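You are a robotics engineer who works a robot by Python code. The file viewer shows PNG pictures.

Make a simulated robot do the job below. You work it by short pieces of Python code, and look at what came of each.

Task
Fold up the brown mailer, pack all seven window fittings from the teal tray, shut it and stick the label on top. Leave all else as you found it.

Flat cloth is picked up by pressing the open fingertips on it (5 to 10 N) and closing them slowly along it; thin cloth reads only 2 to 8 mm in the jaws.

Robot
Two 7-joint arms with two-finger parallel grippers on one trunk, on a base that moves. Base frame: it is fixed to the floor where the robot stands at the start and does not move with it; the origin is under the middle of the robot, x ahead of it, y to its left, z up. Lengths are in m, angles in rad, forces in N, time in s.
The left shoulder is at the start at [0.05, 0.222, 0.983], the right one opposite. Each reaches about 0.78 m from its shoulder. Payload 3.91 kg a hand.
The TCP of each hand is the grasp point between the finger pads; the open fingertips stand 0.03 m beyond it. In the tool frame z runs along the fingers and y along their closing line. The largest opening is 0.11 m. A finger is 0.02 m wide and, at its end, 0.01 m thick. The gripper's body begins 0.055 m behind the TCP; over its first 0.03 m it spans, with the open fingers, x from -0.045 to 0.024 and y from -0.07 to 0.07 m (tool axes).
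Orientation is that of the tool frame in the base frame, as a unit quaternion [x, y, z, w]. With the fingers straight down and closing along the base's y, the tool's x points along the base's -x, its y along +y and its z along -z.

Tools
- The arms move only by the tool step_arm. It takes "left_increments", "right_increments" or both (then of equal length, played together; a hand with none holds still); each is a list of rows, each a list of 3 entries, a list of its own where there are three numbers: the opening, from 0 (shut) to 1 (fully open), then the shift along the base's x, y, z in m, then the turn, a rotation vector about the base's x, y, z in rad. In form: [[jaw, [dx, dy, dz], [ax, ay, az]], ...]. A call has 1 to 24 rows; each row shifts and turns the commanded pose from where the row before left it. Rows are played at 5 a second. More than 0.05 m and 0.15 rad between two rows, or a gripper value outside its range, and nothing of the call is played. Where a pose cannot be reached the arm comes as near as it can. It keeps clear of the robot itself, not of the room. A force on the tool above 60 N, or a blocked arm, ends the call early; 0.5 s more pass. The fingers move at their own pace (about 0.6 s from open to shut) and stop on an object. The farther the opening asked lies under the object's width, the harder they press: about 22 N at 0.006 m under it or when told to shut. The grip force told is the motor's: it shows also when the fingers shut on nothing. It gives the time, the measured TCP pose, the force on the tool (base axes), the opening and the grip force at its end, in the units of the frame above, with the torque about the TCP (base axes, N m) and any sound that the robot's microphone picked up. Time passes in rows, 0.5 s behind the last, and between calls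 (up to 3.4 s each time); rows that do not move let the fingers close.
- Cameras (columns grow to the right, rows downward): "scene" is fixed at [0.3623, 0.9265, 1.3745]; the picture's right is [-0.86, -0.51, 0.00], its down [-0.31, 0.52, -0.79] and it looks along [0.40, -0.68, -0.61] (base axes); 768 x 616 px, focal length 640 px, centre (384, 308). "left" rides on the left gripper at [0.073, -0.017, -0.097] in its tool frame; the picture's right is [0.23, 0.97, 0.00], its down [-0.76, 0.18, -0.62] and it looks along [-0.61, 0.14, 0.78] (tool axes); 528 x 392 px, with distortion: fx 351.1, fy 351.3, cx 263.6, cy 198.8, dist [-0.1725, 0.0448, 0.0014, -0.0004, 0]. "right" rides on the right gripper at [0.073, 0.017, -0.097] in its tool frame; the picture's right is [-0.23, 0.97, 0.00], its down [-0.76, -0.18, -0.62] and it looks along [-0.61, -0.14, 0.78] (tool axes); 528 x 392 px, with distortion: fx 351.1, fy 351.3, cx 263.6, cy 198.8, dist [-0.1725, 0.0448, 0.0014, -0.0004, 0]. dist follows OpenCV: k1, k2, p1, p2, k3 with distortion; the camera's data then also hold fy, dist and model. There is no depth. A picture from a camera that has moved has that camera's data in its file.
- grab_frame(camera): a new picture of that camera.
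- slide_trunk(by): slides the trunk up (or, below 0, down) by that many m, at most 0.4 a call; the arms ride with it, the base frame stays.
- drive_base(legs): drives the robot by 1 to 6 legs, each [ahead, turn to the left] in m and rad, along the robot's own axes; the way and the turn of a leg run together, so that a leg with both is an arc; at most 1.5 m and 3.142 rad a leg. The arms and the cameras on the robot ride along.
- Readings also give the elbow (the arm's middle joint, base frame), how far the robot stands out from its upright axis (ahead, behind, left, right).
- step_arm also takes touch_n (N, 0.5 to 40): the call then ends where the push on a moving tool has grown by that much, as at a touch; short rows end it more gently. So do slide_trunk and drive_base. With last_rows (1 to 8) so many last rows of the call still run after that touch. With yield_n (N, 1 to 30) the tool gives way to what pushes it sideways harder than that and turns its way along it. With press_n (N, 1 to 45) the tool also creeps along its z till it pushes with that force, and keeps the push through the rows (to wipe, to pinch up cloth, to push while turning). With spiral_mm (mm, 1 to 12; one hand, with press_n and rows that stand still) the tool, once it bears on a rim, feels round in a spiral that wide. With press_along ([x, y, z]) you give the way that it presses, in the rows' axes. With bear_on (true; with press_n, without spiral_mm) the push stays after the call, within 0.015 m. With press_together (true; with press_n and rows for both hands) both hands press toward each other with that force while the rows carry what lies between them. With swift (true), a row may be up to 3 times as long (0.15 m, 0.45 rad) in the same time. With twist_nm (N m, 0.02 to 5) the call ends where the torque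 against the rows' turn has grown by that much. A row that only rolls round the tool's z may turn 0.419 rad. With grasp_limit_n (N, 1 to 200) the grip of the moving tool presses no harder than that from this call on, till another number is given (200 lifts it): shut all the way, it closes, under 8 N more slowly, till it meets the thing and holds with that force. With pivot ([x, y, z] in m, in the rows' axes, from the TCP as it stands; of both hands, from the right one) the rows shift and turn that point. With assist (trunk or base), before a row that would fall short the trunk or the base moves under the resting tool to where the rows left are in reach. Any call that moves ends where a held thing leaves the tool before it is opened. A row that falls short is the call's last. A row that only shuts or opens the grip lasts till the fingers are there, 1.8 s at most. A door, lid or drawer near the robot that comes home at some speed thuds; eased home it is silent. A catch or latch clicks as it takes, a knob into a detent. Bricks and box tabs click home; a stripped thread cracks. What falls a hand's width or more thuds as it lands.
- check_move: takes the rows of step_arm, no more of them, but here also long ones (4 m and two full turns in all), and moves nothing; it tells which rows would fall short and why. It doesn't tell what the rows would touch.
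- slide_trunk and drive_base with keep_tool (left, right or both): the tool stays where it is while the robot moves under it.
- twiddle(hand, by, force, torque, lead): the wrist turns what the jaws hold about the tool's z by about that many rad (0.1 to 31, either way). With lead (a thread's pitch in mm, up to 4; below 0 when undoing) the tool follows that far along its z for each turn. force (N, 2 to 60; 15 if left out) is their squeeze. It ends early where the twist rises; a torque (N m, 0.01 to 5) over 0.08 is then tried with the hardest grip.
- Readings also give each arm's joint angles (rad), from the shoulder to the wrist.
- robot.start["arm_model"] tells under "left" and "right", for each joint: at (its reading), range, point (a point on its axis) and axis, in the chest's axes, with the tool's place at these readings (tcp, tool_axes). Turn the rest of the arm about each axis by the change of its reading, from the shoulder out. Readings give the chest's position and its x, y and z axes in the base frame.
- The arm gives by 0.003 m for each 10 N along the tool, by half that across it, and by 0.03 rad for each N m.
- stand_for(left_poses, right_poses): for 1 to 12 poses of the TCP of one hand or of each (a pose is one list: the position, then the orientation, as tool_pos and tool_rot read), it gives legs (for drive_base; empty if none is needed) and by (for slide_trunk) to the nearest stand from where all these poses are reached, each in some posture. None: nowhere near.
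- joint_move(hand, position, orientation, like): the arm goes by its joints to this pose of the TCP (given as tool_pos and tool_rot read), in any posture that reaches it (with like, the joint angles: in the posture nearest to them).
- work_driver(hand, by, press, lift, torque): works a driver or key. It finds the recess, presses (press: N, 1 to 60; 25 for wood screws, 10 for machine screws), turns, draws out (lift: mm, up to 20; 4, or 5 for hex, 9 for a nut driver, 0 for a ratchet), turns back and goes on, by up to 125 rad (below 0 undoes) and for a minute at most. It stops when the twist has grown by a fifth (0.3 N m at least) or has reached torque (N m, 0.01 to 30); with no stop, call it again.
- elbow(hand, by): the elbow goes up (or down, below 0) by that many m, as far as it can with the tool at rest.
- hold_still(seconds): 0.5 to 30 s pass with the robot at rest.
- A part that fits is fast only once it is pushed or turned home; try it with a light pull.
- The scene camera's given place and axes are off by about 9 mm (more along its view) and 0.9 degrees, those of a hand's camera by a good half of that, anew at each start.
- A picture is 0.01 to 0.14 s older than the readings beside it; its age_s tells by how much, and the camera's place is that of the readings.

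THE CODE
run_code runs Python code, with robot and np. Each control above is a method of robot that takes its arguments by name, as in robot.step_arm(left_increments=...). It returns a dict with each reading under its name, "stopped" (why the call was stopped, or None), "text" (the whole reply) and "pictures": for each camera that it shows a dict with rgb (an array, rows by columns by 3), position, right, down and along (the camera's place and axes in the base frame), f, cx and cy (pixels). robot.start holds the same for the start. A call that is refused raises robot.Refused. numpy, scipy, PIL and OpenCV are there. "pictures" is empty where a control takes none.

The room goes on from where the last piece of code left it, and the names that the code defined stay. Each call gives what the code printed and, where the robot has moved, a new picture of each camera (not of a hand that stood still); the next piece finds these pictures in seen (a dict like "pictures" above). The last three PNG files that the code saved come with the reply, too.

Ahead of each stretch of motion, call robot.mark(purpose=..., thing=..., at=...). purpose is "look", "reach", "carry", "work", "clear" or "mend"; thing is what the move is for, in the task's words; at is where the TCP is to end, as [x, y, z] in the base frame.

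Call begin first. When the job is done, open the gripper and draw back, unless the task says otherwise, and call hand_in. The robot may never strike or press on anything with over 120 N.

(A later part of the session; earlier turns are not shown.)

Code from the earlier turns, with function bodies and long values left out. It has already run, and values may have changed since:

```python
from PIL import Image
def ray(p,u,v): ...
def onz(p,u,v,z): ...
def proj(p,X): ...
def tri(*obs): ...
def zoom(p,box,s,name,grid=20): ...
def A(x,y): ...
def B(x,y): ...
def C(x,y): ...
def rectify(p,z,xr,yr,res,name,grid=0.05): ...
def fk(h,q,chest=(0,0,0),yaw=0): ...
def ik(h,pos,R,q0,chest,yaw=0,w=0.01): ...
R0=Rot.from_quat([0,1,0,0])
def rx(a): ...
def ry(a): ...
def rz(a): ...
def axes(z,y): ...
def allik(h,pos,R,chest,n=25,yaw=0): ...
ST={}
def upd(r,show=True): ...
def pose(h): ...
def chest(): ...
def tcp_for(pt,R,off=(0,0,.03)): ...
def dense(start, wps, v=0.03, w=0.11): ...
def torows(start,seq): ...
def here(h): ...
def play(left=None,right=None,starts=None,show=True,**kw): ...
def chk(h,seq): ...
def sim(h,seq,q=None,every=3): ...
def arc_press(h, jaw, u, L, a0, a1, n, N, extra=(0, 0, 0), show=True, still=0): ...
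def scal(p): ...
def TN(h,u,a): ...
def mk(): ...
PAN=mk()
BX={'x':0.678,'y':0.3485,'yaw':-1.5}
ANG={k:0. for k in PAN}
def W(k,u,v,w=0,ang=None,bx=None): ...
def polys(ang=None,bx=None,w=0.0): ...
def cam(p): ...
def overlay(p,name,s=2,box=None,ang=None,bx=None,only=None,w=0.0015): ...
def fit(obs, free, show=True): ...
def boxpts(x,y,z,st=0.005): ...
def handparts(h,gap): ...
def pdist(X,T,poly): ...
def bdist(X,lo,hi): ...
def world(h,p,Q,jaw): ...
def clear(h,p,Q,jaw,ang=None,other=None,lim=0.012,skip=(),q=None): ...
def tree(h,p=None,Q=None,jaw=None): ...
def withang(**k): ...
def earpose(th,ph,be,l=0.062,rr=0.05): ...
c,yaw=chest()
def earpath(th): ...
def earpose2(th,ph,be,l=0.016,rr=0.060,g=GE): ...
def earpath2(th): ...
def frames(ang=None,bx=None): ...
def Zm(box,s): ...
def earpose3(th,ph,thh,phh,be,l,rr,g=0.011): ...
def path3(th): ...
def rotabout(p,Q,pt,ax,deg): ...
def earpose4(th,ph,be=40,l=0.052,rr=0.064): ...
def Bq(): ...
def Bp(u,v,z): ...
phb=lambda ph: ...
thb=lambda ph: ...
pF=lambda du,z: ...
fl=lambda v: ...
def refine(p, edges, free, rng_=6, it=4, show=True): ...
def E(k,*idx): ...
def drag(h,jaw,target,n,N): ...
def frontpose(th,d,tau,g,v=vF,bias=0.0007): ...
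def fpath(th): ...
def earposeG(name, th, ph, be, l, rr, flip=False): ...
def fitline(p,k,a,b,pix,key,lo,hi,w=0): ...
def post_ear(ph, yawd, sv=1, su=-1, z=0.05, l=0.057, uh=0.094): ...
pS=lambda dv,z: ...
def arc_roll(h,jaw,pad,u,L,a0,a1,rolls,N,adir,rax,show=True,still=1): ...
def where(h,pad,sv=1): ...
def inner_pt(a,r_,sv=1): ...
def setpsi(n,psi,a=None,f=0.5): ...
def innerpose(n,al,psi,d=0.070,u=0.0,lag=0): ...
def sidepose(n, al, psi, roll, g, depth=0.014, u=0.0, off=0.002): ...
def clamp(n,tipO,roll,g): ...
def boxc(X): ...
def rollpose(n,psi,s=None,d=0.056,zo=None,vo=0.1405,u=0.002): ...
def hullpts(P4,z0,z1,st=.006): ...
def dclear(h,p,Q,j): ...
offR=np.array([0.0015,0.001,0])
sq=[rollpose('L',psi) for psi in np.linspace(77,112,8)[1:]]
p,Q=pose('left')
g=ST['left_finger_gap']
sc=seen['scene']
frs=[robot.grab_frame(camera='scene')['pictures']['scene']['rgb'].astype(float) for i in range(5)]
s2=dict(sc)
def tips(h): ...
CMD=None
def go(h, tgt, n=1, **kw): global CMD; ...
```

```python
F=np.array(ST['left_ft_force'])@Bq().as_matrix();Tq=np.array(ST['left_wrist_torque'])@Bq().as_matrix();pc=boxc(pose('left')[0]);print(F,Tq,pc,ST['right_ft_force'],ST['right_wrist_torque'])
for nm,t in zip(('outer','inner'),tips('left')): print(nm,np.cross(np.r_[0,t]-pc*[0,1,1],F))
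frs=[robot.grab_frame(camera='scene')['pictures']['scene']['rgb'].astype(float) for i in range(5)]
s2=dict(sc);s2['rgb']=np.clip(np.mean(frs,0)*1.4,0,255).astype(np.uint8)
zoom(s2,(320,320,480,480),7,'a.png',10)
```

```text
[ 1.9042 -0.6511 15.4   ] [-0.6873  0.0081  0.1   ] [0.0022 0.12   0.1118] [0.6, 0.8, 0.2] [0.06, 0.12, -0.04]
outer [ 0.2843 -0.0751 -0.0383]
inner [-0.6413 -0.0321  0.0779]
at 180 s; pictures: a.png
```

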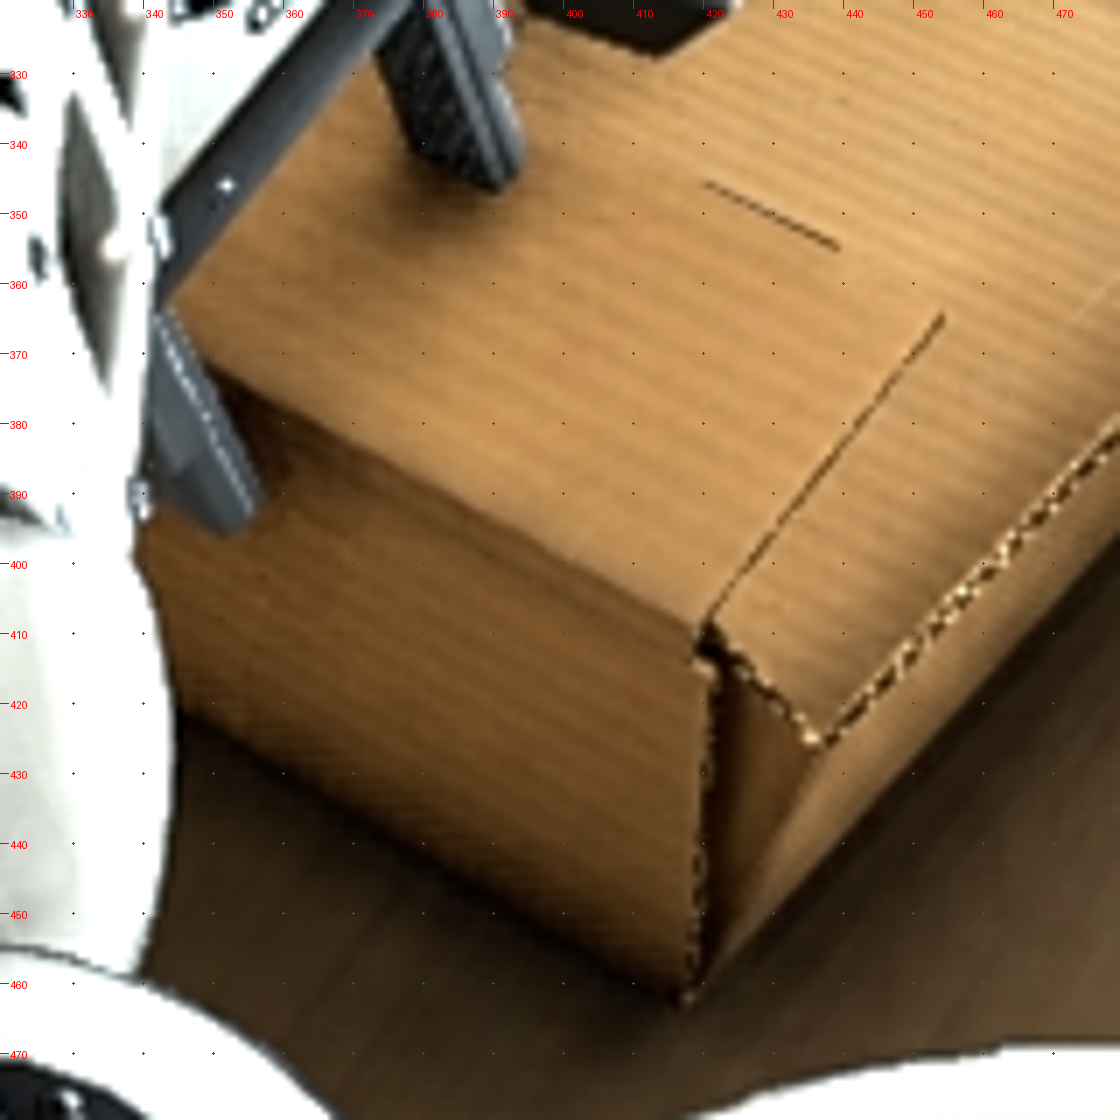

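```python
ANG.update(front=73.5,sideL=91);setpsi('L',80,f=0)
r=go('left',rollpose('L',81,vo=0.1425,zo=0.066))
oth=tree('left');q=np.array(ST['right_joint angles'])
bR=lambda ph:np.interp(ph,[2,40,90,133],[37,42,52,55])
tR=lambda ph:np.interp(ph,[2,40],[86,83])
sqB=[(earposeG('earBR',tR(ph),ph,bR(ph),0.056,0.06,False)[0]+offR,earposeG('earBR',tR(ph),ph,bR(ph),0.056,0.06,False)[1],0.045) for ph in np.linspace(2,133,19)]
for ph,s in list(zip(np.linspace(2,133,19),sqB))[::3]:
    q,e,er=ik('right',s[0],s[1],q,c,yaw);print(round(ph),q.round(2),round(e,3),clear('right',*s,withang(back=tR(ph),earBR=ph),oth,skip=('earBR',),q=q,lim=0.006))
chk('right',sqB)
```

```text
tips [0.143  0.0655] [0.0829 0.0955] F [ 1.5 -0.6  3.7] g 0.8  []
2 [ 1.63  1.11 -1.74  1.64 -0.69  0.99 -1.16] 0.0 ['cam/dustR 3']
24 [ 1.76  1.23 -1.84  1.97 -1.11  0.71 -0.48] 0.0 ['cam/dustR 2']
46 [ 1.8   1.21 -1.82  2.2  -1.76  0.79  0.48] 0.0 []
68 [ 1.83  1.01 -1.79  2.29 -2.02  1.14  1.16] 0.0 []
89 [ 1.86  0.74 -1.78  2.21 -1.96  1.44  1.62] 0.0 []
111 [ 1.85  0.51 -1.78  2.02 -1.84  1.65  1.98] 0.0 []
133 [ 1.82  0.33 -1.77  1.76 -1.71  1.8   2.23] 0.0 ['body/lid 2']
right 19 every row is in reach
at 181 s; pictures: scene, left
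```

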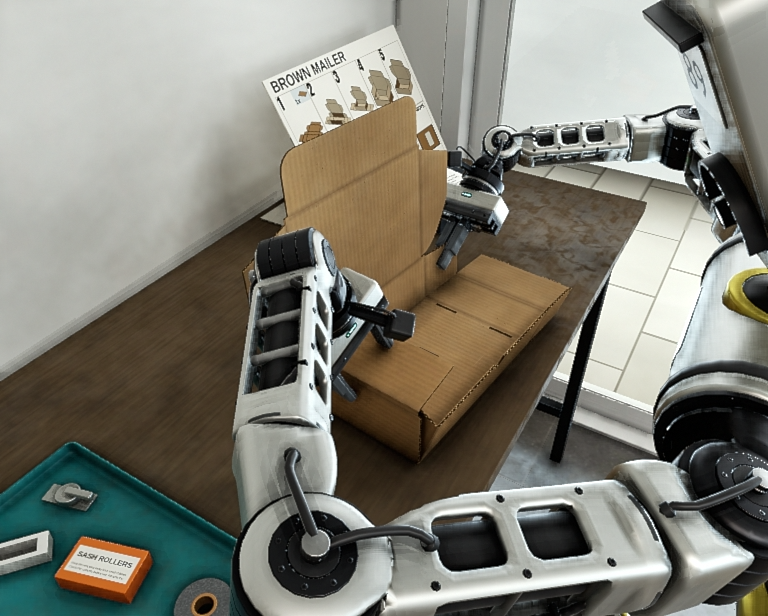

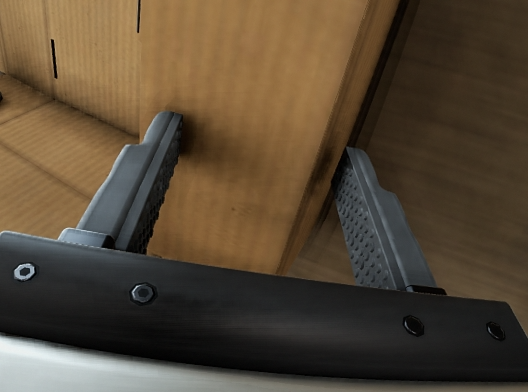

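```python
import inspect
G={}
for c_ in ['scene','left','right']:
    r=robot.grab_frame(camera=c_); G[c_]=r['pictures'][c_]
    im=Image.fromarray(G[c_]['rgb']); im=im.resize((im.width*2,im.height*2),Image.LANCZOS); im.save('g_%s.png'%c_)
for k,v in PAN.items(): print(k,v[0],v[1],v[2],np.round(v[3],4).tolist())
for s_ in sqB: print(boxc(s_[0]).round(3),(Bq().inv()*s_[1]).as_matrix()[:,2].round(2),(Bq().inv()*s_[1]).as_matrix()[:,1].round(2),round(s_[2],3))
print(ST['text'])
```

```text
base None None None [[-0.0895, -0.138], [0.0895, -0.138], [0.0895, 0.138], [-0.0895, 0.138]]
front base (-0.0895, 0) (0, 1, 0) [[-0.0895, -0.1345], [-0.1655, -0.1345], [-0.1655, -0.011], [-0.1555, 0.0], [-0.1655, 0.011], [-0.1655, 0.1345], [-0.0895, 0.1345]]
back base (0.0895, 0) (0, -1, 0) [[0.0895, -0.1345], [0.1675, -0.1345], [0.1675, 0.1345], [0.0895, 0.1345]]
lid back (0.16749999999999998, 0) (0, -1, 0) [[0.1675, -0.126], [0.3415, -0.126], [0.3415, 0.126], [0.1675, 0.126]]
tuck lid (0.34149999999999997, 0) (0, -1, 0) [[0.3415, -0.122], [0.3995, -0.122], [0.4105, -0.117], [0.4145, -0.106], [0.4145, 0.106], [0.4105, 0.117], [0.3995, 0.122], [0.3415, 0.122]]
earFL front (0, 0.1345) (1, 0, 0) [[-0.0915, 0.1345], [-0.0915, 0.215], [-0.0945, 0.218], [-0.1475, 0.218], [-0.1595, 0.194], [-0.1635, 0.1345]]
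earBL back (0, 0.1345) (1, 0, 0) [[0.0925, 0.1345], [0.0925, 0.215], [0.0955, 0.218], [0.1485, 0.218], [0.1605, 0.194], [0.1645, 0.1345]]
sideL base (0, 0.138) (1, 0, 0) [[-0.0895, 0.138], [-0.0895, 0.215], [0.0895, 0.215], [0.0895, 0.138]]
spineL sideL (0, 0.215) (1, 0, 0) [[-0.086, 0.215], [-0.086, 0.222], [0.086, 0.222], [0.086, 0.215]]
innerL spineL (0, 0.222) (1, 0, 0) [[-0.086, 0.222], [-0.083, 0.297], [-0.063, 0.297], [-0.062, 0.3], [-0.032, 0.3], [-0.031, 0.297], [0.031, 0.297], [0.032, 0.3], [0.062, 0.3], [0.063, 0.297], [0.083, 0.297], [0.086, 0.222]]
dustL lid (0, 0.126) (1, 0, 0) [[0.1695, 0.126], [0.1725, 0.138], [0.1855, 0.158], [0.2125, 0.178], [0.2435, 0.195], [0.3115, 0.195], [0.3345, 0.126]]
earFR front (0, -0.1345) (-1, 0, 0) [[-0.0915, -0.1345], [-0.0915, -0.215], [-0.0945, -0.218], [-0.1475, -0.218], [-0.1595, -0.194], [-0.1635, -0.1345]]
earBR back (0, -0.1345) (-1, 0, 0) [[0.0925, -0.1345], [0.0925, -0.215], [0.0955, -0.218], [0.1485, -0.218], [0.1605, -0.194], [0.1645, -0.1345]]
sideR base (0, -0.138) (-1, 0, 0) [[-0.0895, -0.138], [-0.0895, -0.215], [0.0895, -0.215], [0.0895, -0.138]]
spineR sideR (0, -0.215) (-1, 0, 0) [[-0.086, -0.215], [-0.086, -0.222], [0.086, -0.222], [0.086, -0.215]]
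innerR spineR (0, -0.222) (-1, 0, 0) [[-0.086, -0.222], [-0.083, -0.297], [-0.063, -0.297], [-0.062, -0.3], [-0.032, -0.3], [-0.031, -0.297], [0.031, -0.297], [0.032, -0.3], [0.062, -0.3], [0.063, -0.297], [0.083, -0.297], [0.086, -0.222]]
dustR lid (0, -0.126) (-1, 0, 0) [[0.1695, -0.126], [0.1725, -0.138], [0.1855, -0.158], [0.2125, -0.178], [0.2435, -0.195], [0.3115, -0.195], [0.3345, -0.126]]
[ 0.093 -0.189  0.061] [-0.01  0.8  -0.6 ] [ 1.   -0.03 -0.07] 0.045
[ 0.087 -0.189  0.062] [ 0.08  0.78 -0.62] [ 0.98 -0.16 -0.08] 0.045
[ 0.08  -0.187  0.063] [ 0.16  0.75 -0.65] [ 0.95 -0.28 -0.09] 0.045
[ 0.074 -0.185  0.063] [ 0.24  0.7  -0.67] [ 0.91 -0.4  -0.09] 0.045
[ 0.069 -0.181  0.064] [ 0.32  0.65 -0.69] [ 0.85 -0.52 -0.09] 0.045
[ 0.064 -0.177  0.065] [ 0.38  0.58 -0.72] [ 0.78 -0.62 -0.09] 0.045
[ 0.058 -0.172  0.066] [ 0.43  0.51 -0.74] [ 0.69 -0.72 -0.09] 0.045
[ 0.054 -0.167  0.066] [ 0.48  0.43 -0.77] [ 0.6  -0.8  -0.07] 0.045
[ 0.05  -0.161  0.067] [ 0.51  0.34 -0.79] [ 0.49 -0.87 -0.06] 0.045
[ 0.047 -0.155  0.067] [ 0.53  0.26 -0.81] [ 0.38 -0.92 -0.05] 0.045
[ 0.045 -0.148  0.068] [ 0.54  0.17 -0.83] [ 0.26 -0.96 -0.03] 0.045
[ 0.043 -0.141  0.068] [ 0.53  0.09 -0.84] [ 0.14 -0.99 -0.02] 0.045
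[ 0.043 -0.134  0.068] [ 0.52  0.01 -0.86] [ 0.01 -1.   -0.  ] 0.045
[ 0.043 -0.127  0.068] [ 0.5  -0.07 -0.86] [-0.11 -0.99  0.01] 0.045
[ 0.044 -0.12   0.068] [ 0.48 -0.14 -0.86] [-0.24 -0.97  0.03] 0.045
[ 0.046 -0.113  0.067] [ 0.45 -0.21 -0.87] [-0.36 -0.93  0.04] 0.045
[ 0.049 -0.107  0.067] [ 0.41 -0.28 -0.87] [-0.47 -0.88  0.06] 0.045
[ 0.053 -0.101  0.067] [ 0.37 -0.34 -0.87] [-0.58 -0.81  0.07] 0.045
[ 0.058 -0.095  0.066] [ 0.32 -0.39 -0.86] [-0.68 -0.73  0.08] 0.045
time_s: 181.1
left_tool_pos: [0.6647, 0.4664, 0.8873]
left_tool_rot: [0.066, 0.971, -0.229, -0.014]
left_ft_force: [1.4, -0.8, 3.7]
left_mean force: [1.46, -0.51, 3.28]
left_wrist_torque: [-0.14, -0.02, 0.06]
left_finger_gap: 0.0672
left_grasp_force: 0.8
left_joint angles: [1.784, 0.852, -1.585, 1.822, 2.051, -1.33, 0.829]
left_elbow: [0.4999, 0.7774, 1.0245]
right_tool_pos: [0.7127, 0.1396, 0.8422]
right_tool_rot: [0.695, 0.566, 0.316, -0.311]
right_ft_force: [0.1, -0.4, -0.2]
right_mean force: [0.18, 0.23, -0.21]
right_wrist_torque: [-0.06, 0.13, 0.04]
right_finger_gap: 0.0025
right_grasp_force: 22.5
right_joint angles: [1.642, 1.115, -1.735, 1.646, -0.688, 1.014, -1.148]
right_elbow: [0.4374, -0.1371, 0.9877]
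left joints allow a turn about the tool's z of: [3.84, -2.618]
trunk travel left (down, up): [-0.222, 0.261]
robot x, y, heading: [0.2426, 0.3446, -0.009]
stands out: [0.526, 0.293, 0.495, 0.544]
chest position: [0.2406, 0.3461, 0.9794]
chest axes: [[1.0, -0.0063, 0.0001], [0.0063, 1.0, 0.0001], [-0.0001, -0.0001, 1.0]]
at 181 s; pictures: g_scene.png, g_left.png, g_right.png
```

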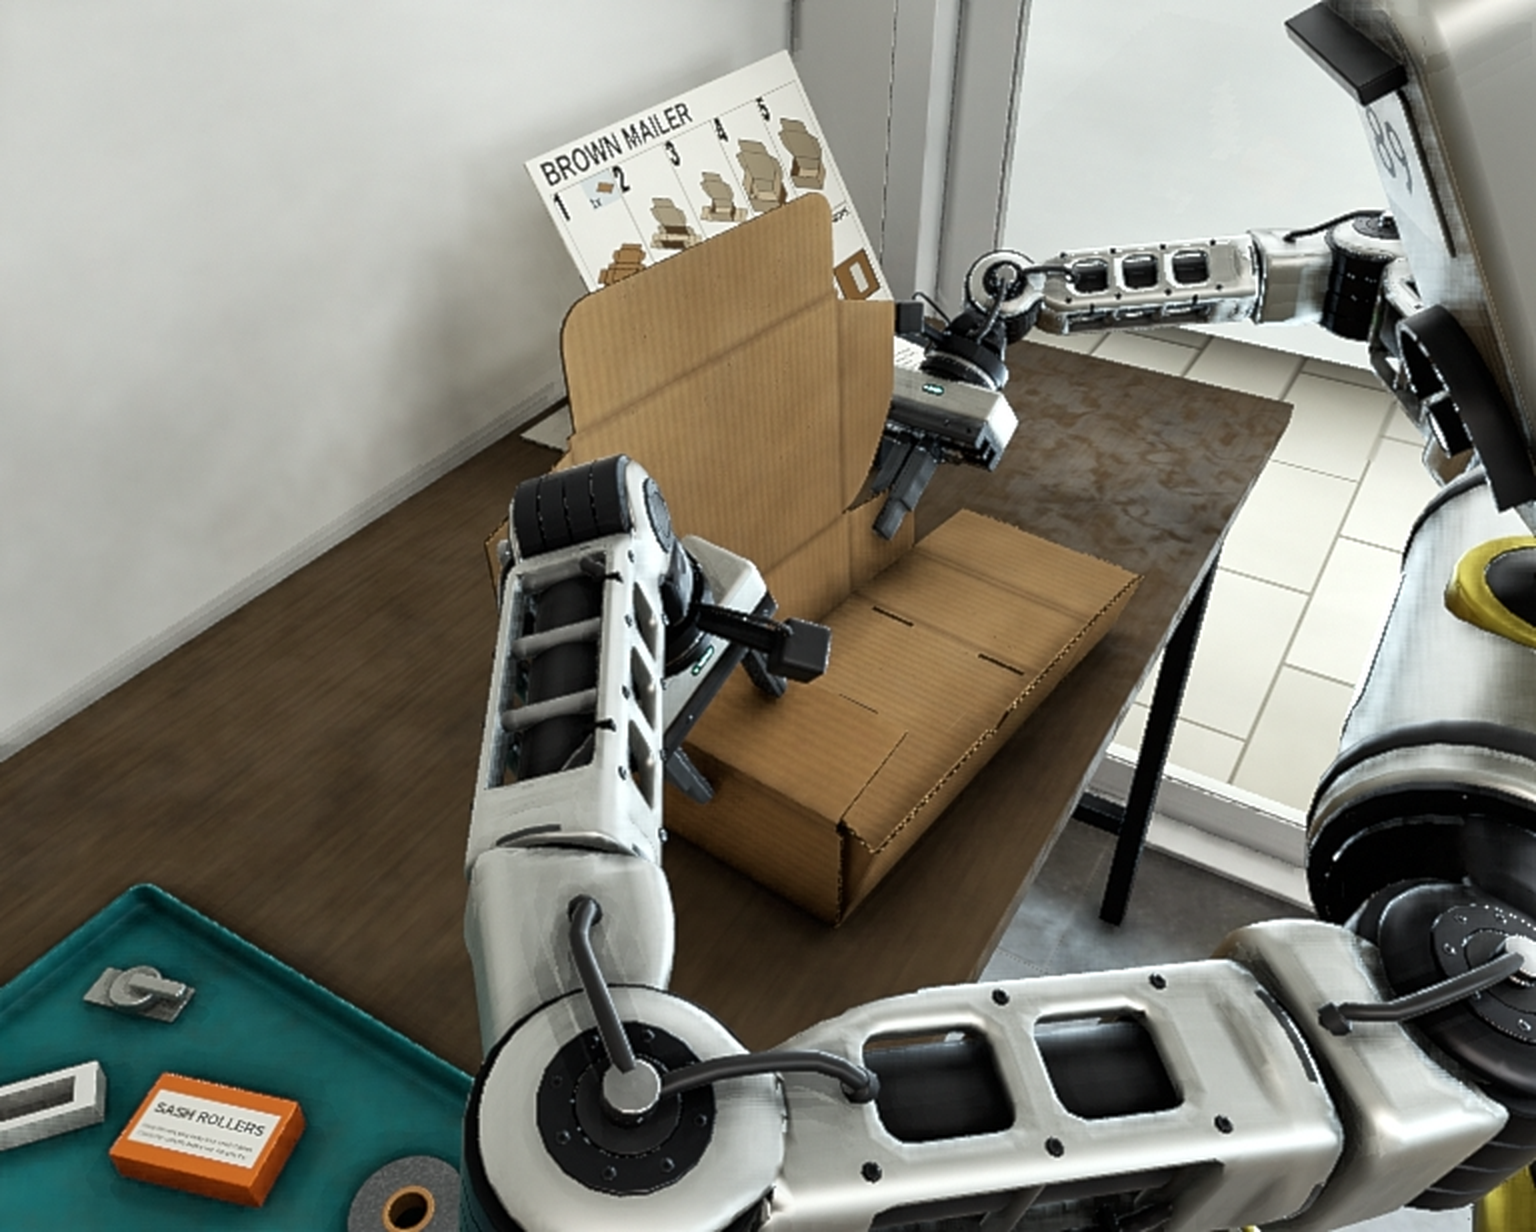

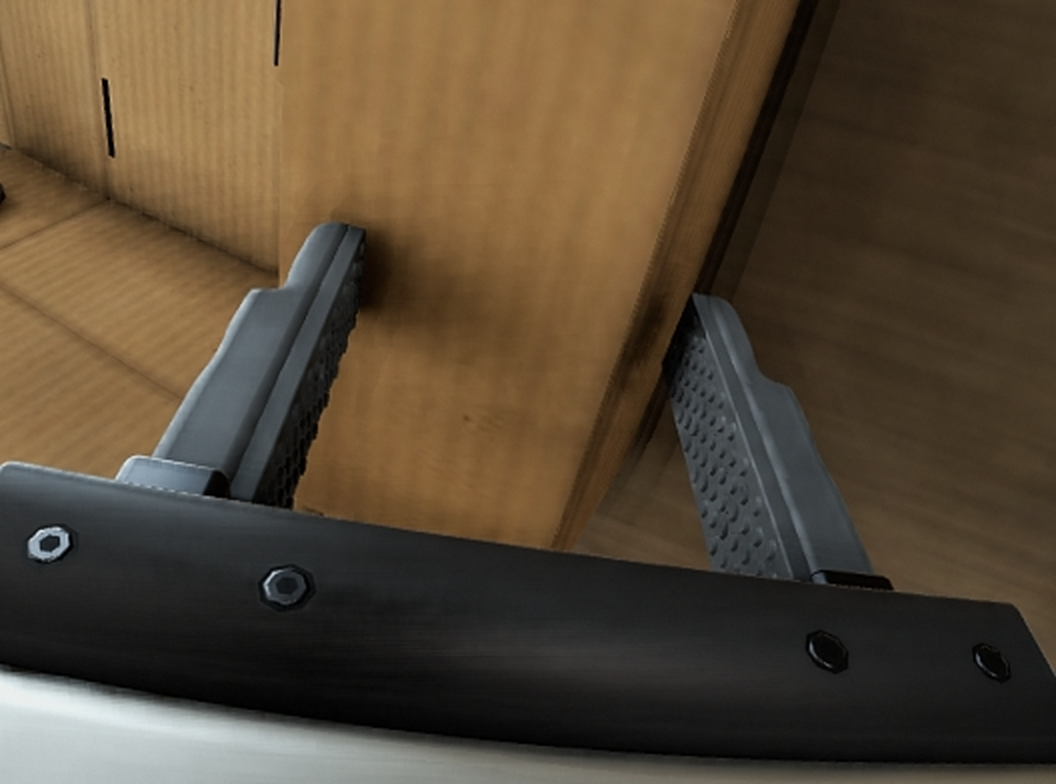

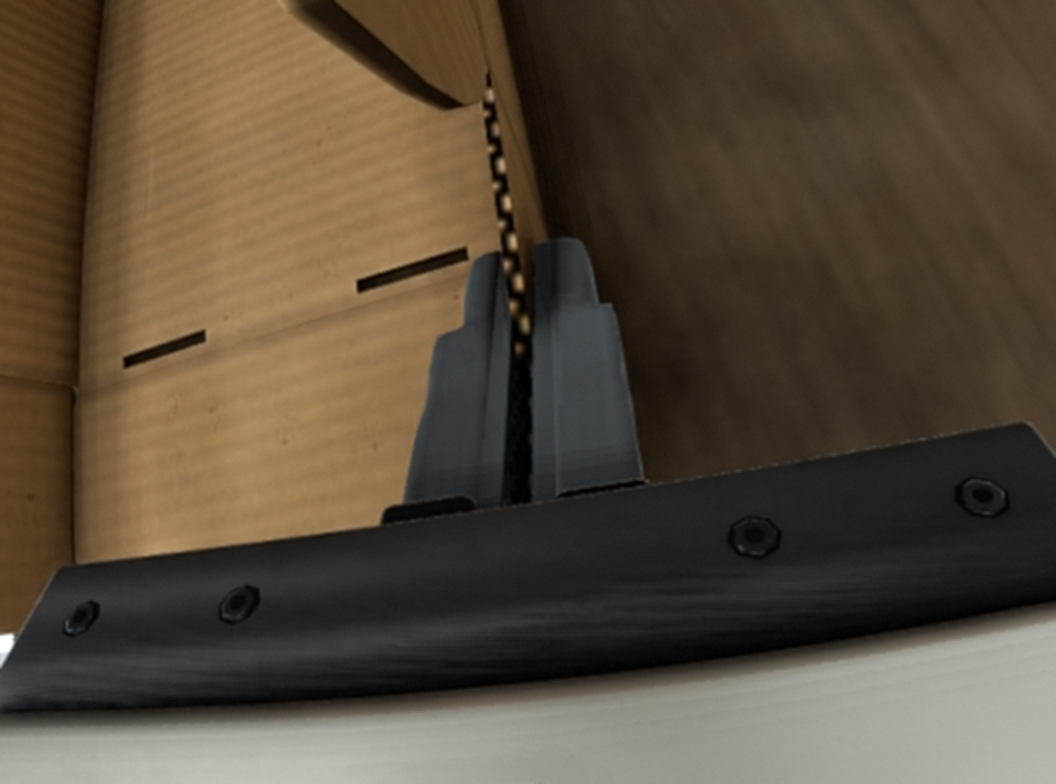

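```python
robot.mark(purpose='work',thing='back-right ear of the brown mailer',at=fl(sqB[-1][0]))
tL=rollpose('L',84,vo=.1425,zo=.066)
sL=dense(CMD,[(*tL,2)])
p,Q=pose('right')
sR=[(p,Q,0.045)]*2+sqB[:9]
r=play(left=sL,right=sR,starts={'left':CMD})
CL=tL; CR=sR[-1]; CMD=None
print(tips('left'))
```

```text
stopped: None
  L [0.6638, 0.4644, 0.888] F [0.2, 0.1, 3.1] T [-0.12, -0.02, -0.02] gap 0.0668 g 0.3 q [ 1.79  0.83 -1.6   1.83  2.03 -1.35  0.86]
  R [0.6738, 0.175, 0.8473] F [1.5, -1.2, 0.4] T [0.01, 0.03, 0.02] gap 0.0052 g 0.9 q [ 1.98  1.07 -1.96  2.29 -1.96  0.96  1.01]
  > left joints allow a turn about the tool's z of: [3.84, -2.618]
  > right joints allow a turn about the tool's z of: [2.094, -4.189]
(array([0.1425, 0.067 ]), array([0.0815, 0.0942]))
at 184 s; pictures: scene, right
```

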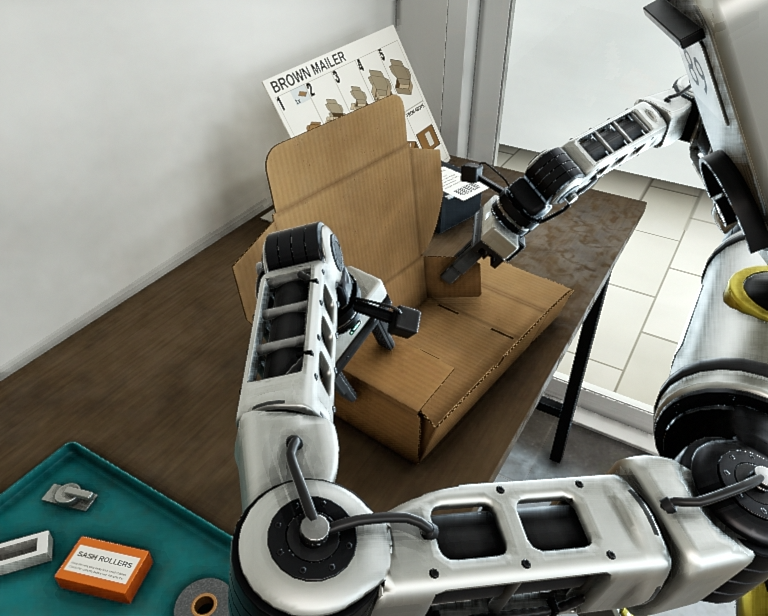

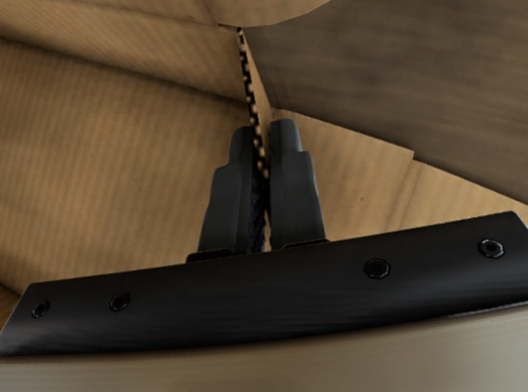

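```python
sR=sqB[9:]
r=play(right=sR,starts={'right':CR}); CR=sR[-1]
G={c_:robot.grab_frame(camera=c_)['pictures'][c_] for c_ in ['scene','left','right']}
zoom(G['scene'],(300,200,620,480),4,'z.png',grid=0)
```

```text
stopped: None
  L [0.6635, 0.4652, 0.8873] F [0.3, 0.6, 2.0] T [-0.08, -0.01, 0.01] gap 0.0662 g 0.1 q [ 1.8   0.83 -1.6   1.83  2.03 -1.35  0.86]
  R [0.6894, 0.2393, 0.8458] F [0.4, -2.8, 0.7] T [-0.07, 0.0, -0.03] gap 0.0053 g 1.0 q [ 1.95  0.3  -1.9   1.76 -1.6   1.7   2.24]
  > right joints allow a turn about the tool's z of: [0.698, -5.236]
at 186 s; pictures: scene, right, z.png
```

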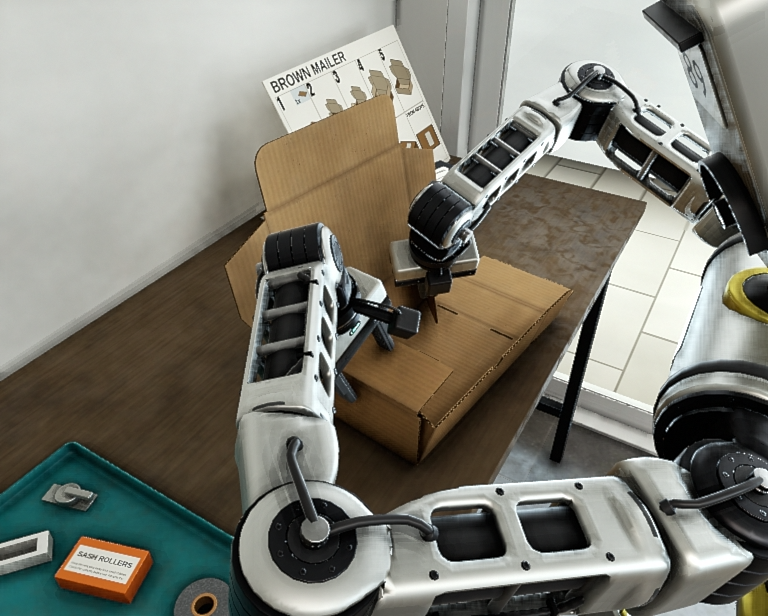

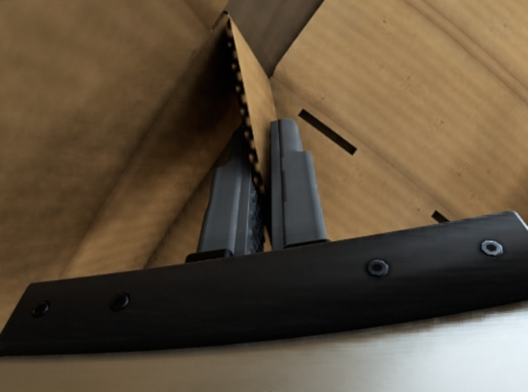

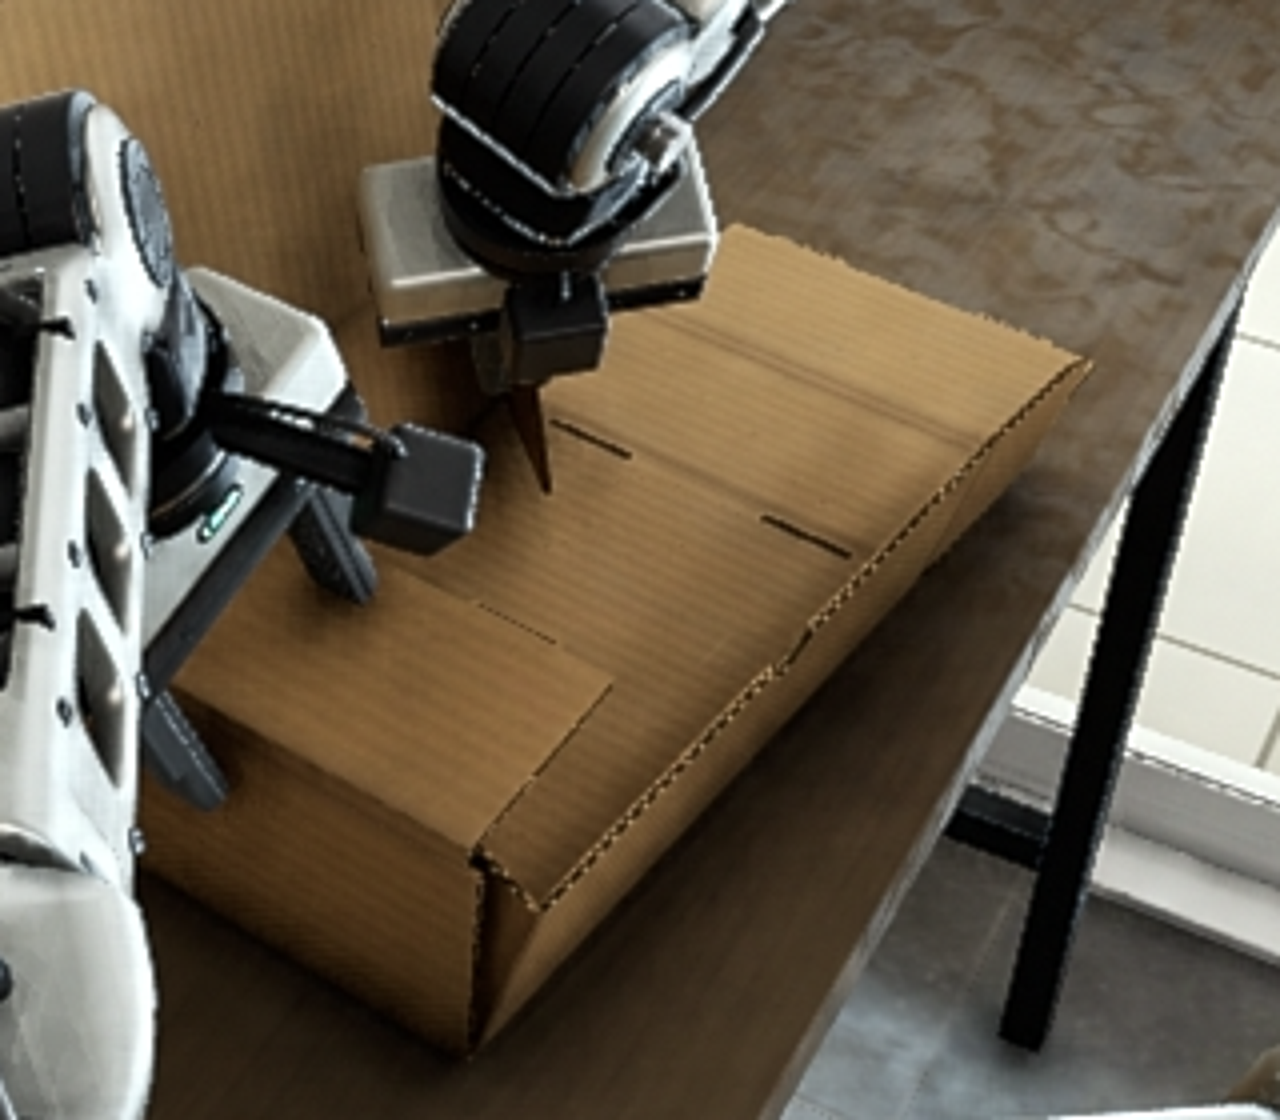

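```python
ANG['earBR']=130; ANG['back']=80; ANG['innerL']=84
refine(G['scene'],E('tuck',2,3,4,6)+E('dustL',4,5),['back'],rng_=8)
overlay(G['scene'],'o.png',s=3,box=(200,60,620,480))
overlay(G['right'],'o2.png',s=2)
overlay(G['left'],'o3.png',s=2)
```

```text
{'back': 79.3104} 41 med 1.02
at 186 s; pictures: o.png, o2.png, o3.png
```

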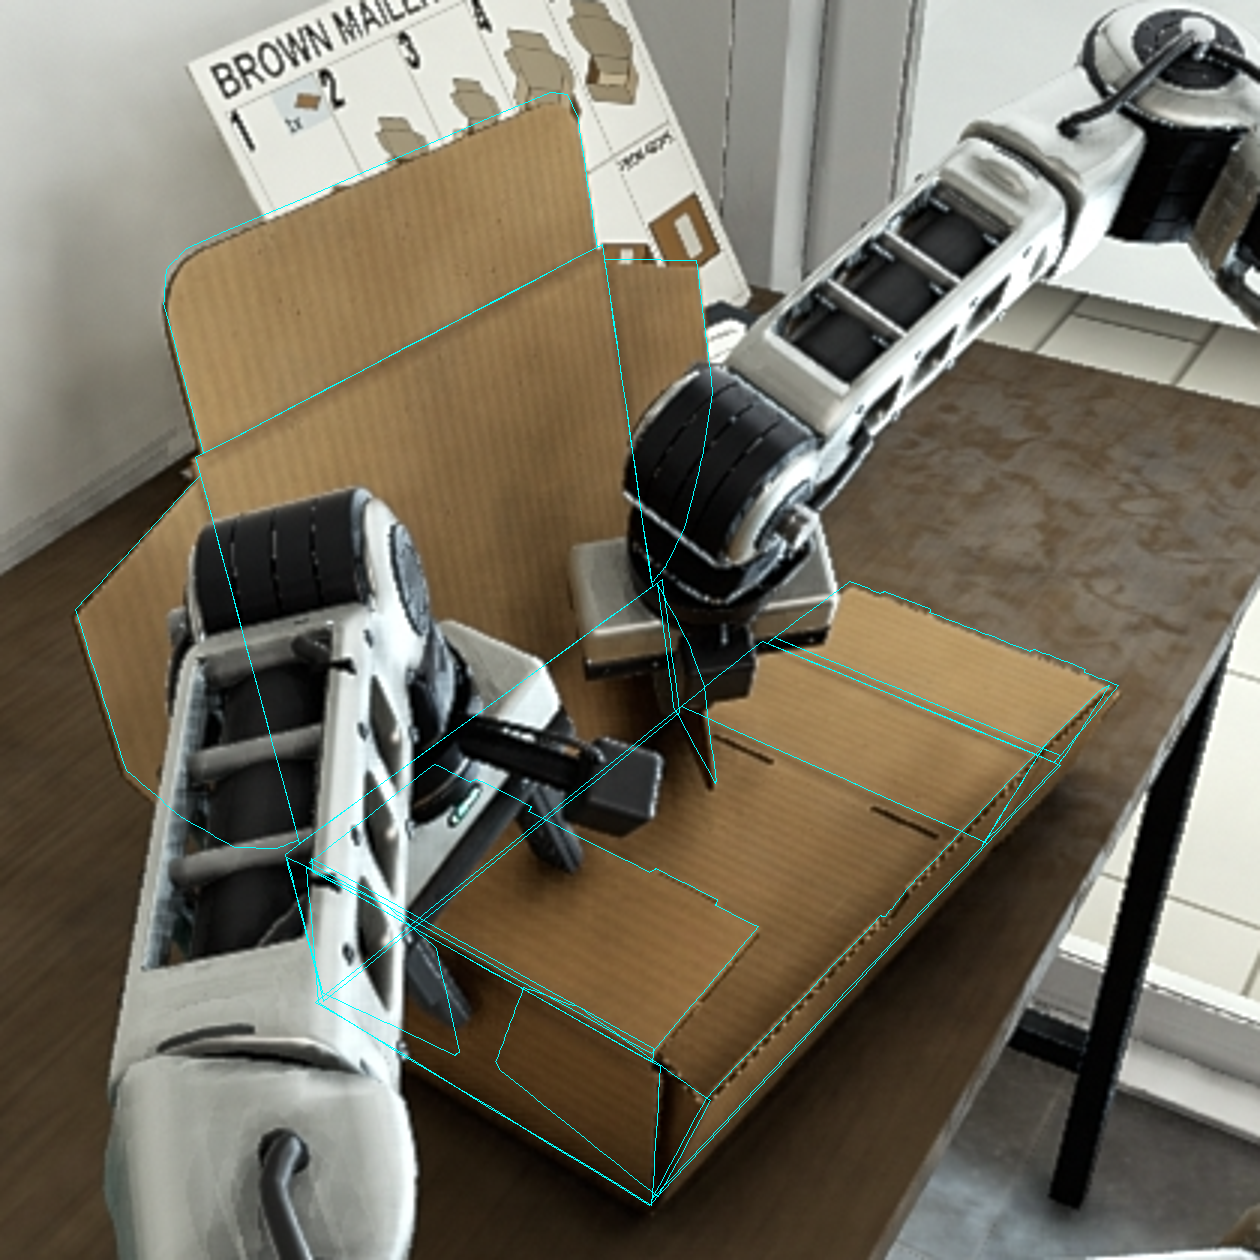

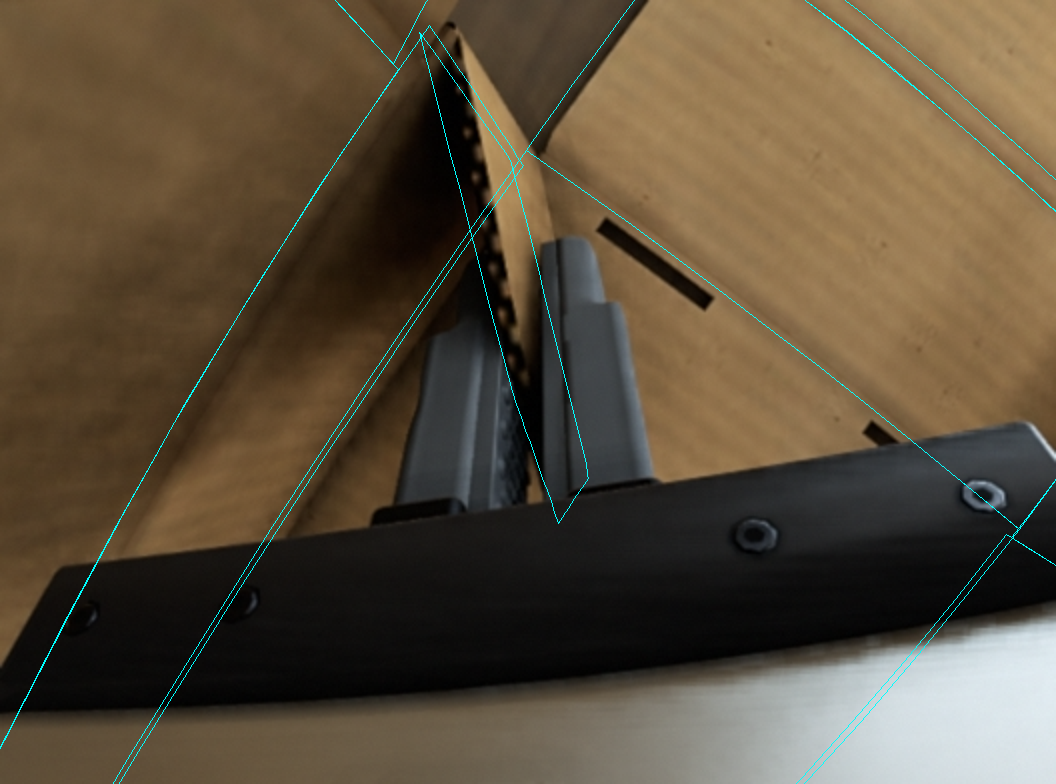

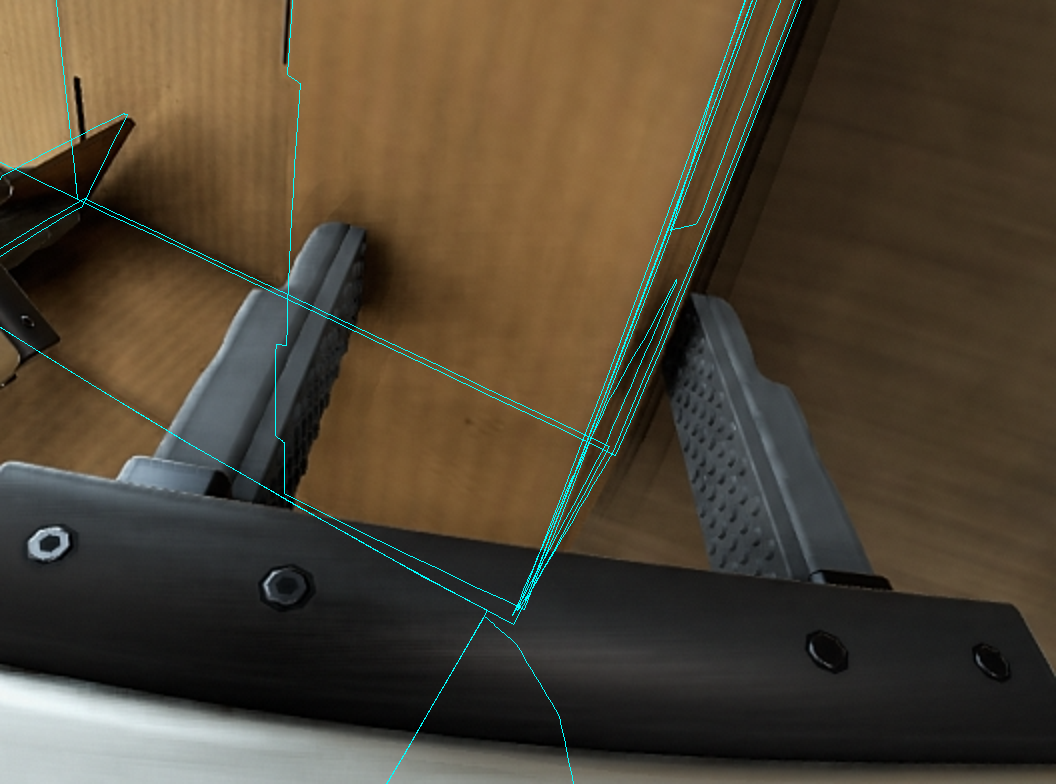

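```python
ANG['front']=75
p,Q=CR[0],CR[1]
zt=Q.apply([0,0,1.])
w1=(p-0.04*zt,Q,0.06,2)
def postR(ph,yawd,tilt=0,z=0.05,uh=0.097):
    pp,QQ,j=post_ear(ph,yawd,sv=-1,su=-1,z=z,uh=uh)
    tip=pp+QQ.apply([0,0,.03]); Qt=Bq()*ry(tilt)*Bq().inv()*QQ
    return tcp_for(tip,Qt),Qt,0.0
for tilt in (0,10,20):
  print('tilt',tilt)
  pa,Qa,_=postR(-25,-110,tilt)
  Qm=Bq()*rz(-165)*R0
  seq=dense(CR,[w1,(tcp_for(Bp(-0.04,-0.16,0.112),Qm),Bq()*ry(tilt/2)*Bq().inv()*Qm,0.0),(pa+[0,0,0.055],Qa,0.0),(pa,Qa,0.0)],v=0.035,w=0.14)
  n1=len(seq)
  seq+= [postR(ph,np.interp(ph,[-25,60],[-110,-90]),np.interp(ph,[-25,90],[tilt,0])) for ph in np.linspace(-25,138,14)[1:]]
  print(n1,len(seq)); sim('right',seq,every=4); chk('right',seq)
```

```text
tilt 0
19 32
0 [0.685 0.248 0.863] [ 1.97  0.28 -1.87  1.76 -1.57  1.73  2.24] 0.0 0.0 elb [0.56 0.06 1.09]
4 [0.644 0.231 0.896] [ 2.02  0.5  -1.74  1.96 -1.45  1.69  1.88] 0.0 0.0 elb [ 0.53 -0.    1.09]
8 [0.596 0.197 0.917] [ 1.99  0.77 -1.59  2.08 -1.24  1.68  1.31] 0.0 0.0 elb [ 0.5  -0.07  1.07]
12 [0.544 0.185 0.919] [ 1.96  0.87 -1.48  2.24 -1.13  1.71  0.86] 0.0 0.0 elb [ 0.48 -0.09  1.06]
16 [0.49  0.18  0.915] [ 1.94  0.93 -1.37  2.43 -1.04  1.71  0.47] 0.0 0.0 elb [ 0.47 -0.1   1.05]
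20 [0.51  0.167 0.86 ] [ 1.81  1.   -1.49  2.46 -1.28  1.64  0.27] 0.0 0.0 elb [ 0.46 -0.12  1.02]
24 [0.558 0.168 0.86 ] [ 1.77  0.95 -1.51  2.28 -1.34  1.66 -0.05] 0.0 0.0 elb [ 0.47 -0.11  1.02]
28 [0.589 0.21  0.86 ] [ 1.76  0.76 -1.52  2.13 -1.36  1.65 -0.06] 0.0 0.0 elb [ 0.51 -0.07  1.02]
31 [0.585 0.246 0.86 ] [ 1.76  0.64 -1.52  2.1  -1.36  1.63  0.03] 0.0 0.0 elb [ 0.54 -0.04  1.03]
right 32 every row is in reach
tilt 10
20 33
0 [0.685 0.248 0.863] [ 1.97  0.28 -1.87  1.76 -1.57  1.73  2.24] 0.0 0.0 elb [0.56 0.06 1.09]
4 [0.648 0.234 0.894] [ 2.01  0.48 -1.74  1.92 -1.44  1.69  1.9 ] 0.0 0.0 elb [0.54 0.   1.09]
8 [0.606 0.203 0.913] [ 1.98  0.72 -1.6   2.02 -1.24  1.69  1.39] 0.0 0.0 elb [ 0.51 -0.06  1.07]
12 [0.559 0.186 0.92 ] [ 1.92  0.85 -1.5   2.12 -1.08  1.74  0.92] 0.0 0.0 elb [ 0.49 -0.09  1.05]
16 [0.508 0.181 0.916] [ 1.87  0.91 -1.39  2.28 -0.99  1.75  0.5 ] 0.0 0.0 elb [ 0.48 -0.1   1.04]
20 [0.504 0.171 0.86 ] [ 1.73  0.97 -1.45  2.37 -1.17  1.68  0.29] 0.0 0.0 elb [ 0.47 -0.11  1.01]
24 [0.548 0.163 0.86 ] [ 1.71  0.96 -1.45  2.27 -1.28  1.71 -0.02] 0.0 0.0 elb [ 0.47 -0.11  1.01]
28 [0.586 0.199 0.86 ] [ 1.71  0.8  -1.47  2.15 -1.37  1.69 -0.07] 0.0 0.0 elb [ 0.51 -0.08  1.01]
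32 [0.585 0.246 0.86 ] [ 1.72  0.63 -1.48  2.1  -1.38  1.67  0.03] 0.0 0.0 elb [ 0.54 -0.04  1.02]
right 33 every row is in reach
tilt 20
20 33
0 [0.685 0.248 0.863] [ 1.97  0.28 -1.87  1.76 -1.57  1.73  2.24] 0.0 0.0 elb [0.56 0.06 1.09]
4 [0.648 0.234 0.894] [ 2.    0.49 -1.73  1.91 -1.42  1.7   1.88] 0.0 0.0 elb [0.54 0.   1.09]
8 [0.606 0.203 0.913] [ 1.95  0.71 -1.59  1.98 -1.19  1.71  1.36] 0.0 0.0 elb [ 0.51 -0.06  1.07]
12 [0.56  0.186 0.919] [ 1.88  0.84 -1.48  2.04 -1.01  1.77  0.88] 0.0 0.0 elb [ 0.49 -0.08  1.05]
16 [0.512 0.18  0.914] [ 1.8   0.9  -1.39  2.17 -0.91  1.8   0.44] 0.0 0.0 elb [ 0.48 -0.1   1.03]
20 [0.509 0.171 0.859] [ 1.66  0.95 -1.43  2.26 -1.08  1.73  0.22] 0.0 0.0 elb [ 0.48 -0.11  1.  ]
24 [0.551 0.163 0.86 ] [ 1.66  0.95 -1.42  2.2  -1.23  1.75 -0.05] 0.0 0.0 elb [ 0.48 -0.11  1.  ]
28 [0.586 0.199 0.86 ] [ 1.68  0.8  -1.43  2.15 -1.38  1.71 -0.07] 0.0 0.0 elb [ 0.51 -0.08  1.01]
32 [0.585 0.246 0.86 ] [ 1.69  0.63 -1.44  2.1  -1.39  1.69  0.04] 0.0 0.0 elb [ 0.54 -0.04  1.01]
right 33 every row is in reach
at 186 s; pictures: scene
```

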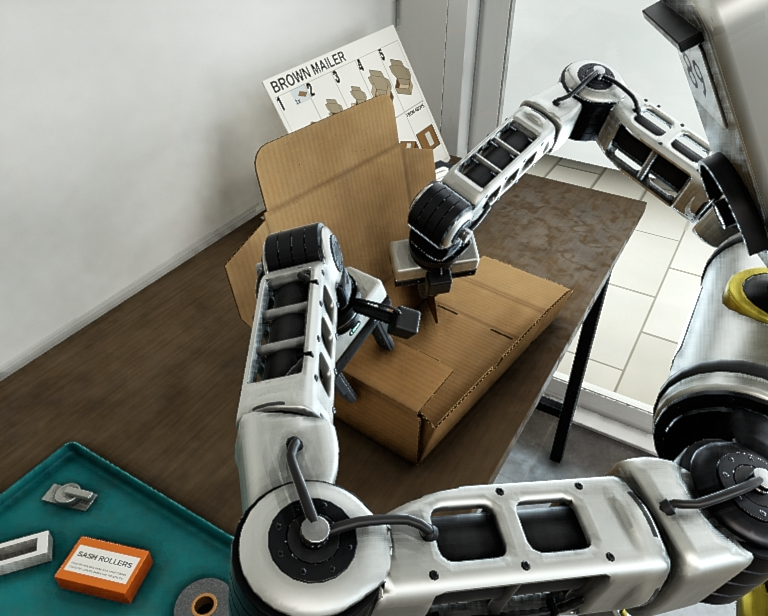

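```python
tilt=0
pa,Qa,_=postR(-25,-110,tilt)
Qm=Bq()*rz(-165)*R0
seq=dense(CR,[w1,(tcp_for(Bp(-0.04,-0.16,0.108),Qm),Qm,0.0),(pa+[0,0,0.05],Qa,0.0),(pa,Qa,0.0)],v=0.035,w=0.14)
n1=len(seq); phs=np.linspace(-25,138,14)[1:]
seqF=[postR(ph,np.interp(ph,[-25,60],[-110,-90])) for ph in phs]
oth=tree('left')
for i,s_ in enumerate(seq): print(i,clear('right',*s_,ang=withang(back=77,earBR=130 if i<2 else 70),other=oth))
for ph,s_ in zip(phs,seqF): print(round(ph),clear('right',*s_,ang=withang(back=75,earBR=68,front=80,earFR=max(ph,0)),other=oth,skip=('earFR',)))
robot.mark(purpose='work',thing='left wall of the brown mailer (holding the box down)',at=fl(rollpose('L',94,vo=.1425,zo=.063)[0]))
CMD=CL
r=go('left',rollpose('L',94,vo=.1425,zo=.063),n=3); CL=CMD; CMD=None
```

```text
0 ['f+/earBR -0', 'f-/earBR 1']
1 ['f+/earBR 0', 'f-/earBR 2']
2 []
3 []
4 []
5 []
6 []
7 []
8 []
9 []
10 []
11 []
12 []
13 []
14 []
15 []
16 []
17 ['f+/earFR 11']
18 ['f+/earFR 7']
-12 []
0 []
13 []
25 []
38 []
50 []
63 []
75 []
88 []
100 []
113 []
125 []
138 []
tips [0.1422 0.0653] [0.08   0.0868] F [-1.6 -2.9 10.7] g 2.5  []
at 187 s; pictures: scene, left
```

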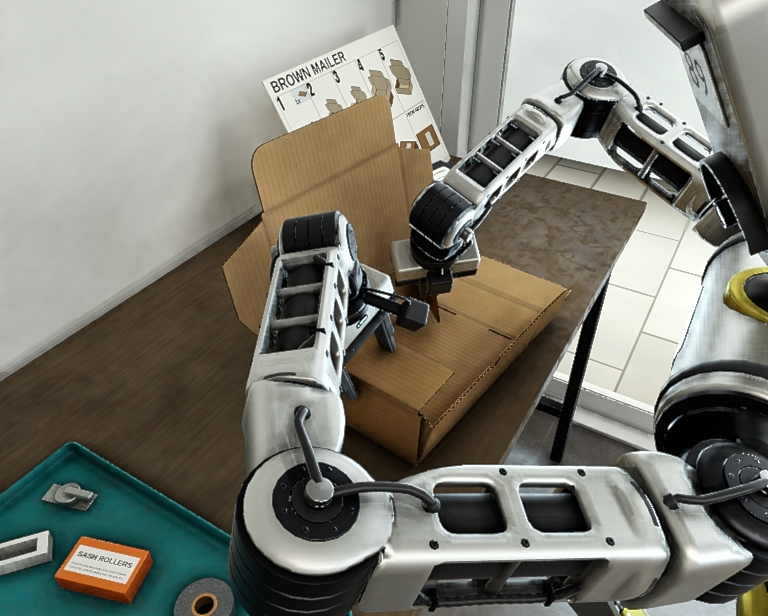

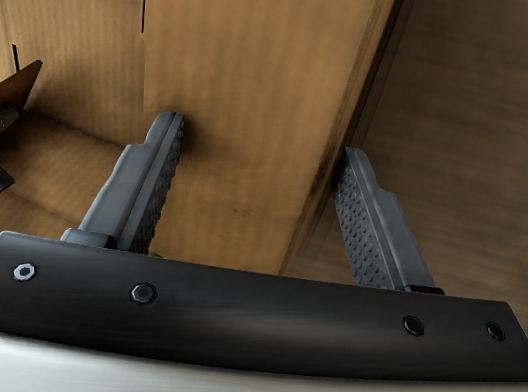

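```python
G={c_:robot.grab_frame(camera=c_)['pictures'][c_] for c_ in ['scene','left','right']}
ANG['innerL']=90
b_old=dict(BX)
refine(G['scene'],E('tuck',2,3,4,6)+E('dustL',4,5)+E('innerR',0,1,3,5,7,9)+E('sideR',2)+E('front',0,1,4)+E('earFR',4)+E('sideL',3,0),['x','y','yaw','back','front'],rng_=5)
overlay(G['scene'],'o.png',s=3,box=(200,60,620,480))
```

```text
{'x': 0.6453, 'y': 0.3486, 'yaw': -7.7424, 'back': 80.0122, 'front': 74.2403} 101 med 0.45
at 187 s; pictures: o.png
```

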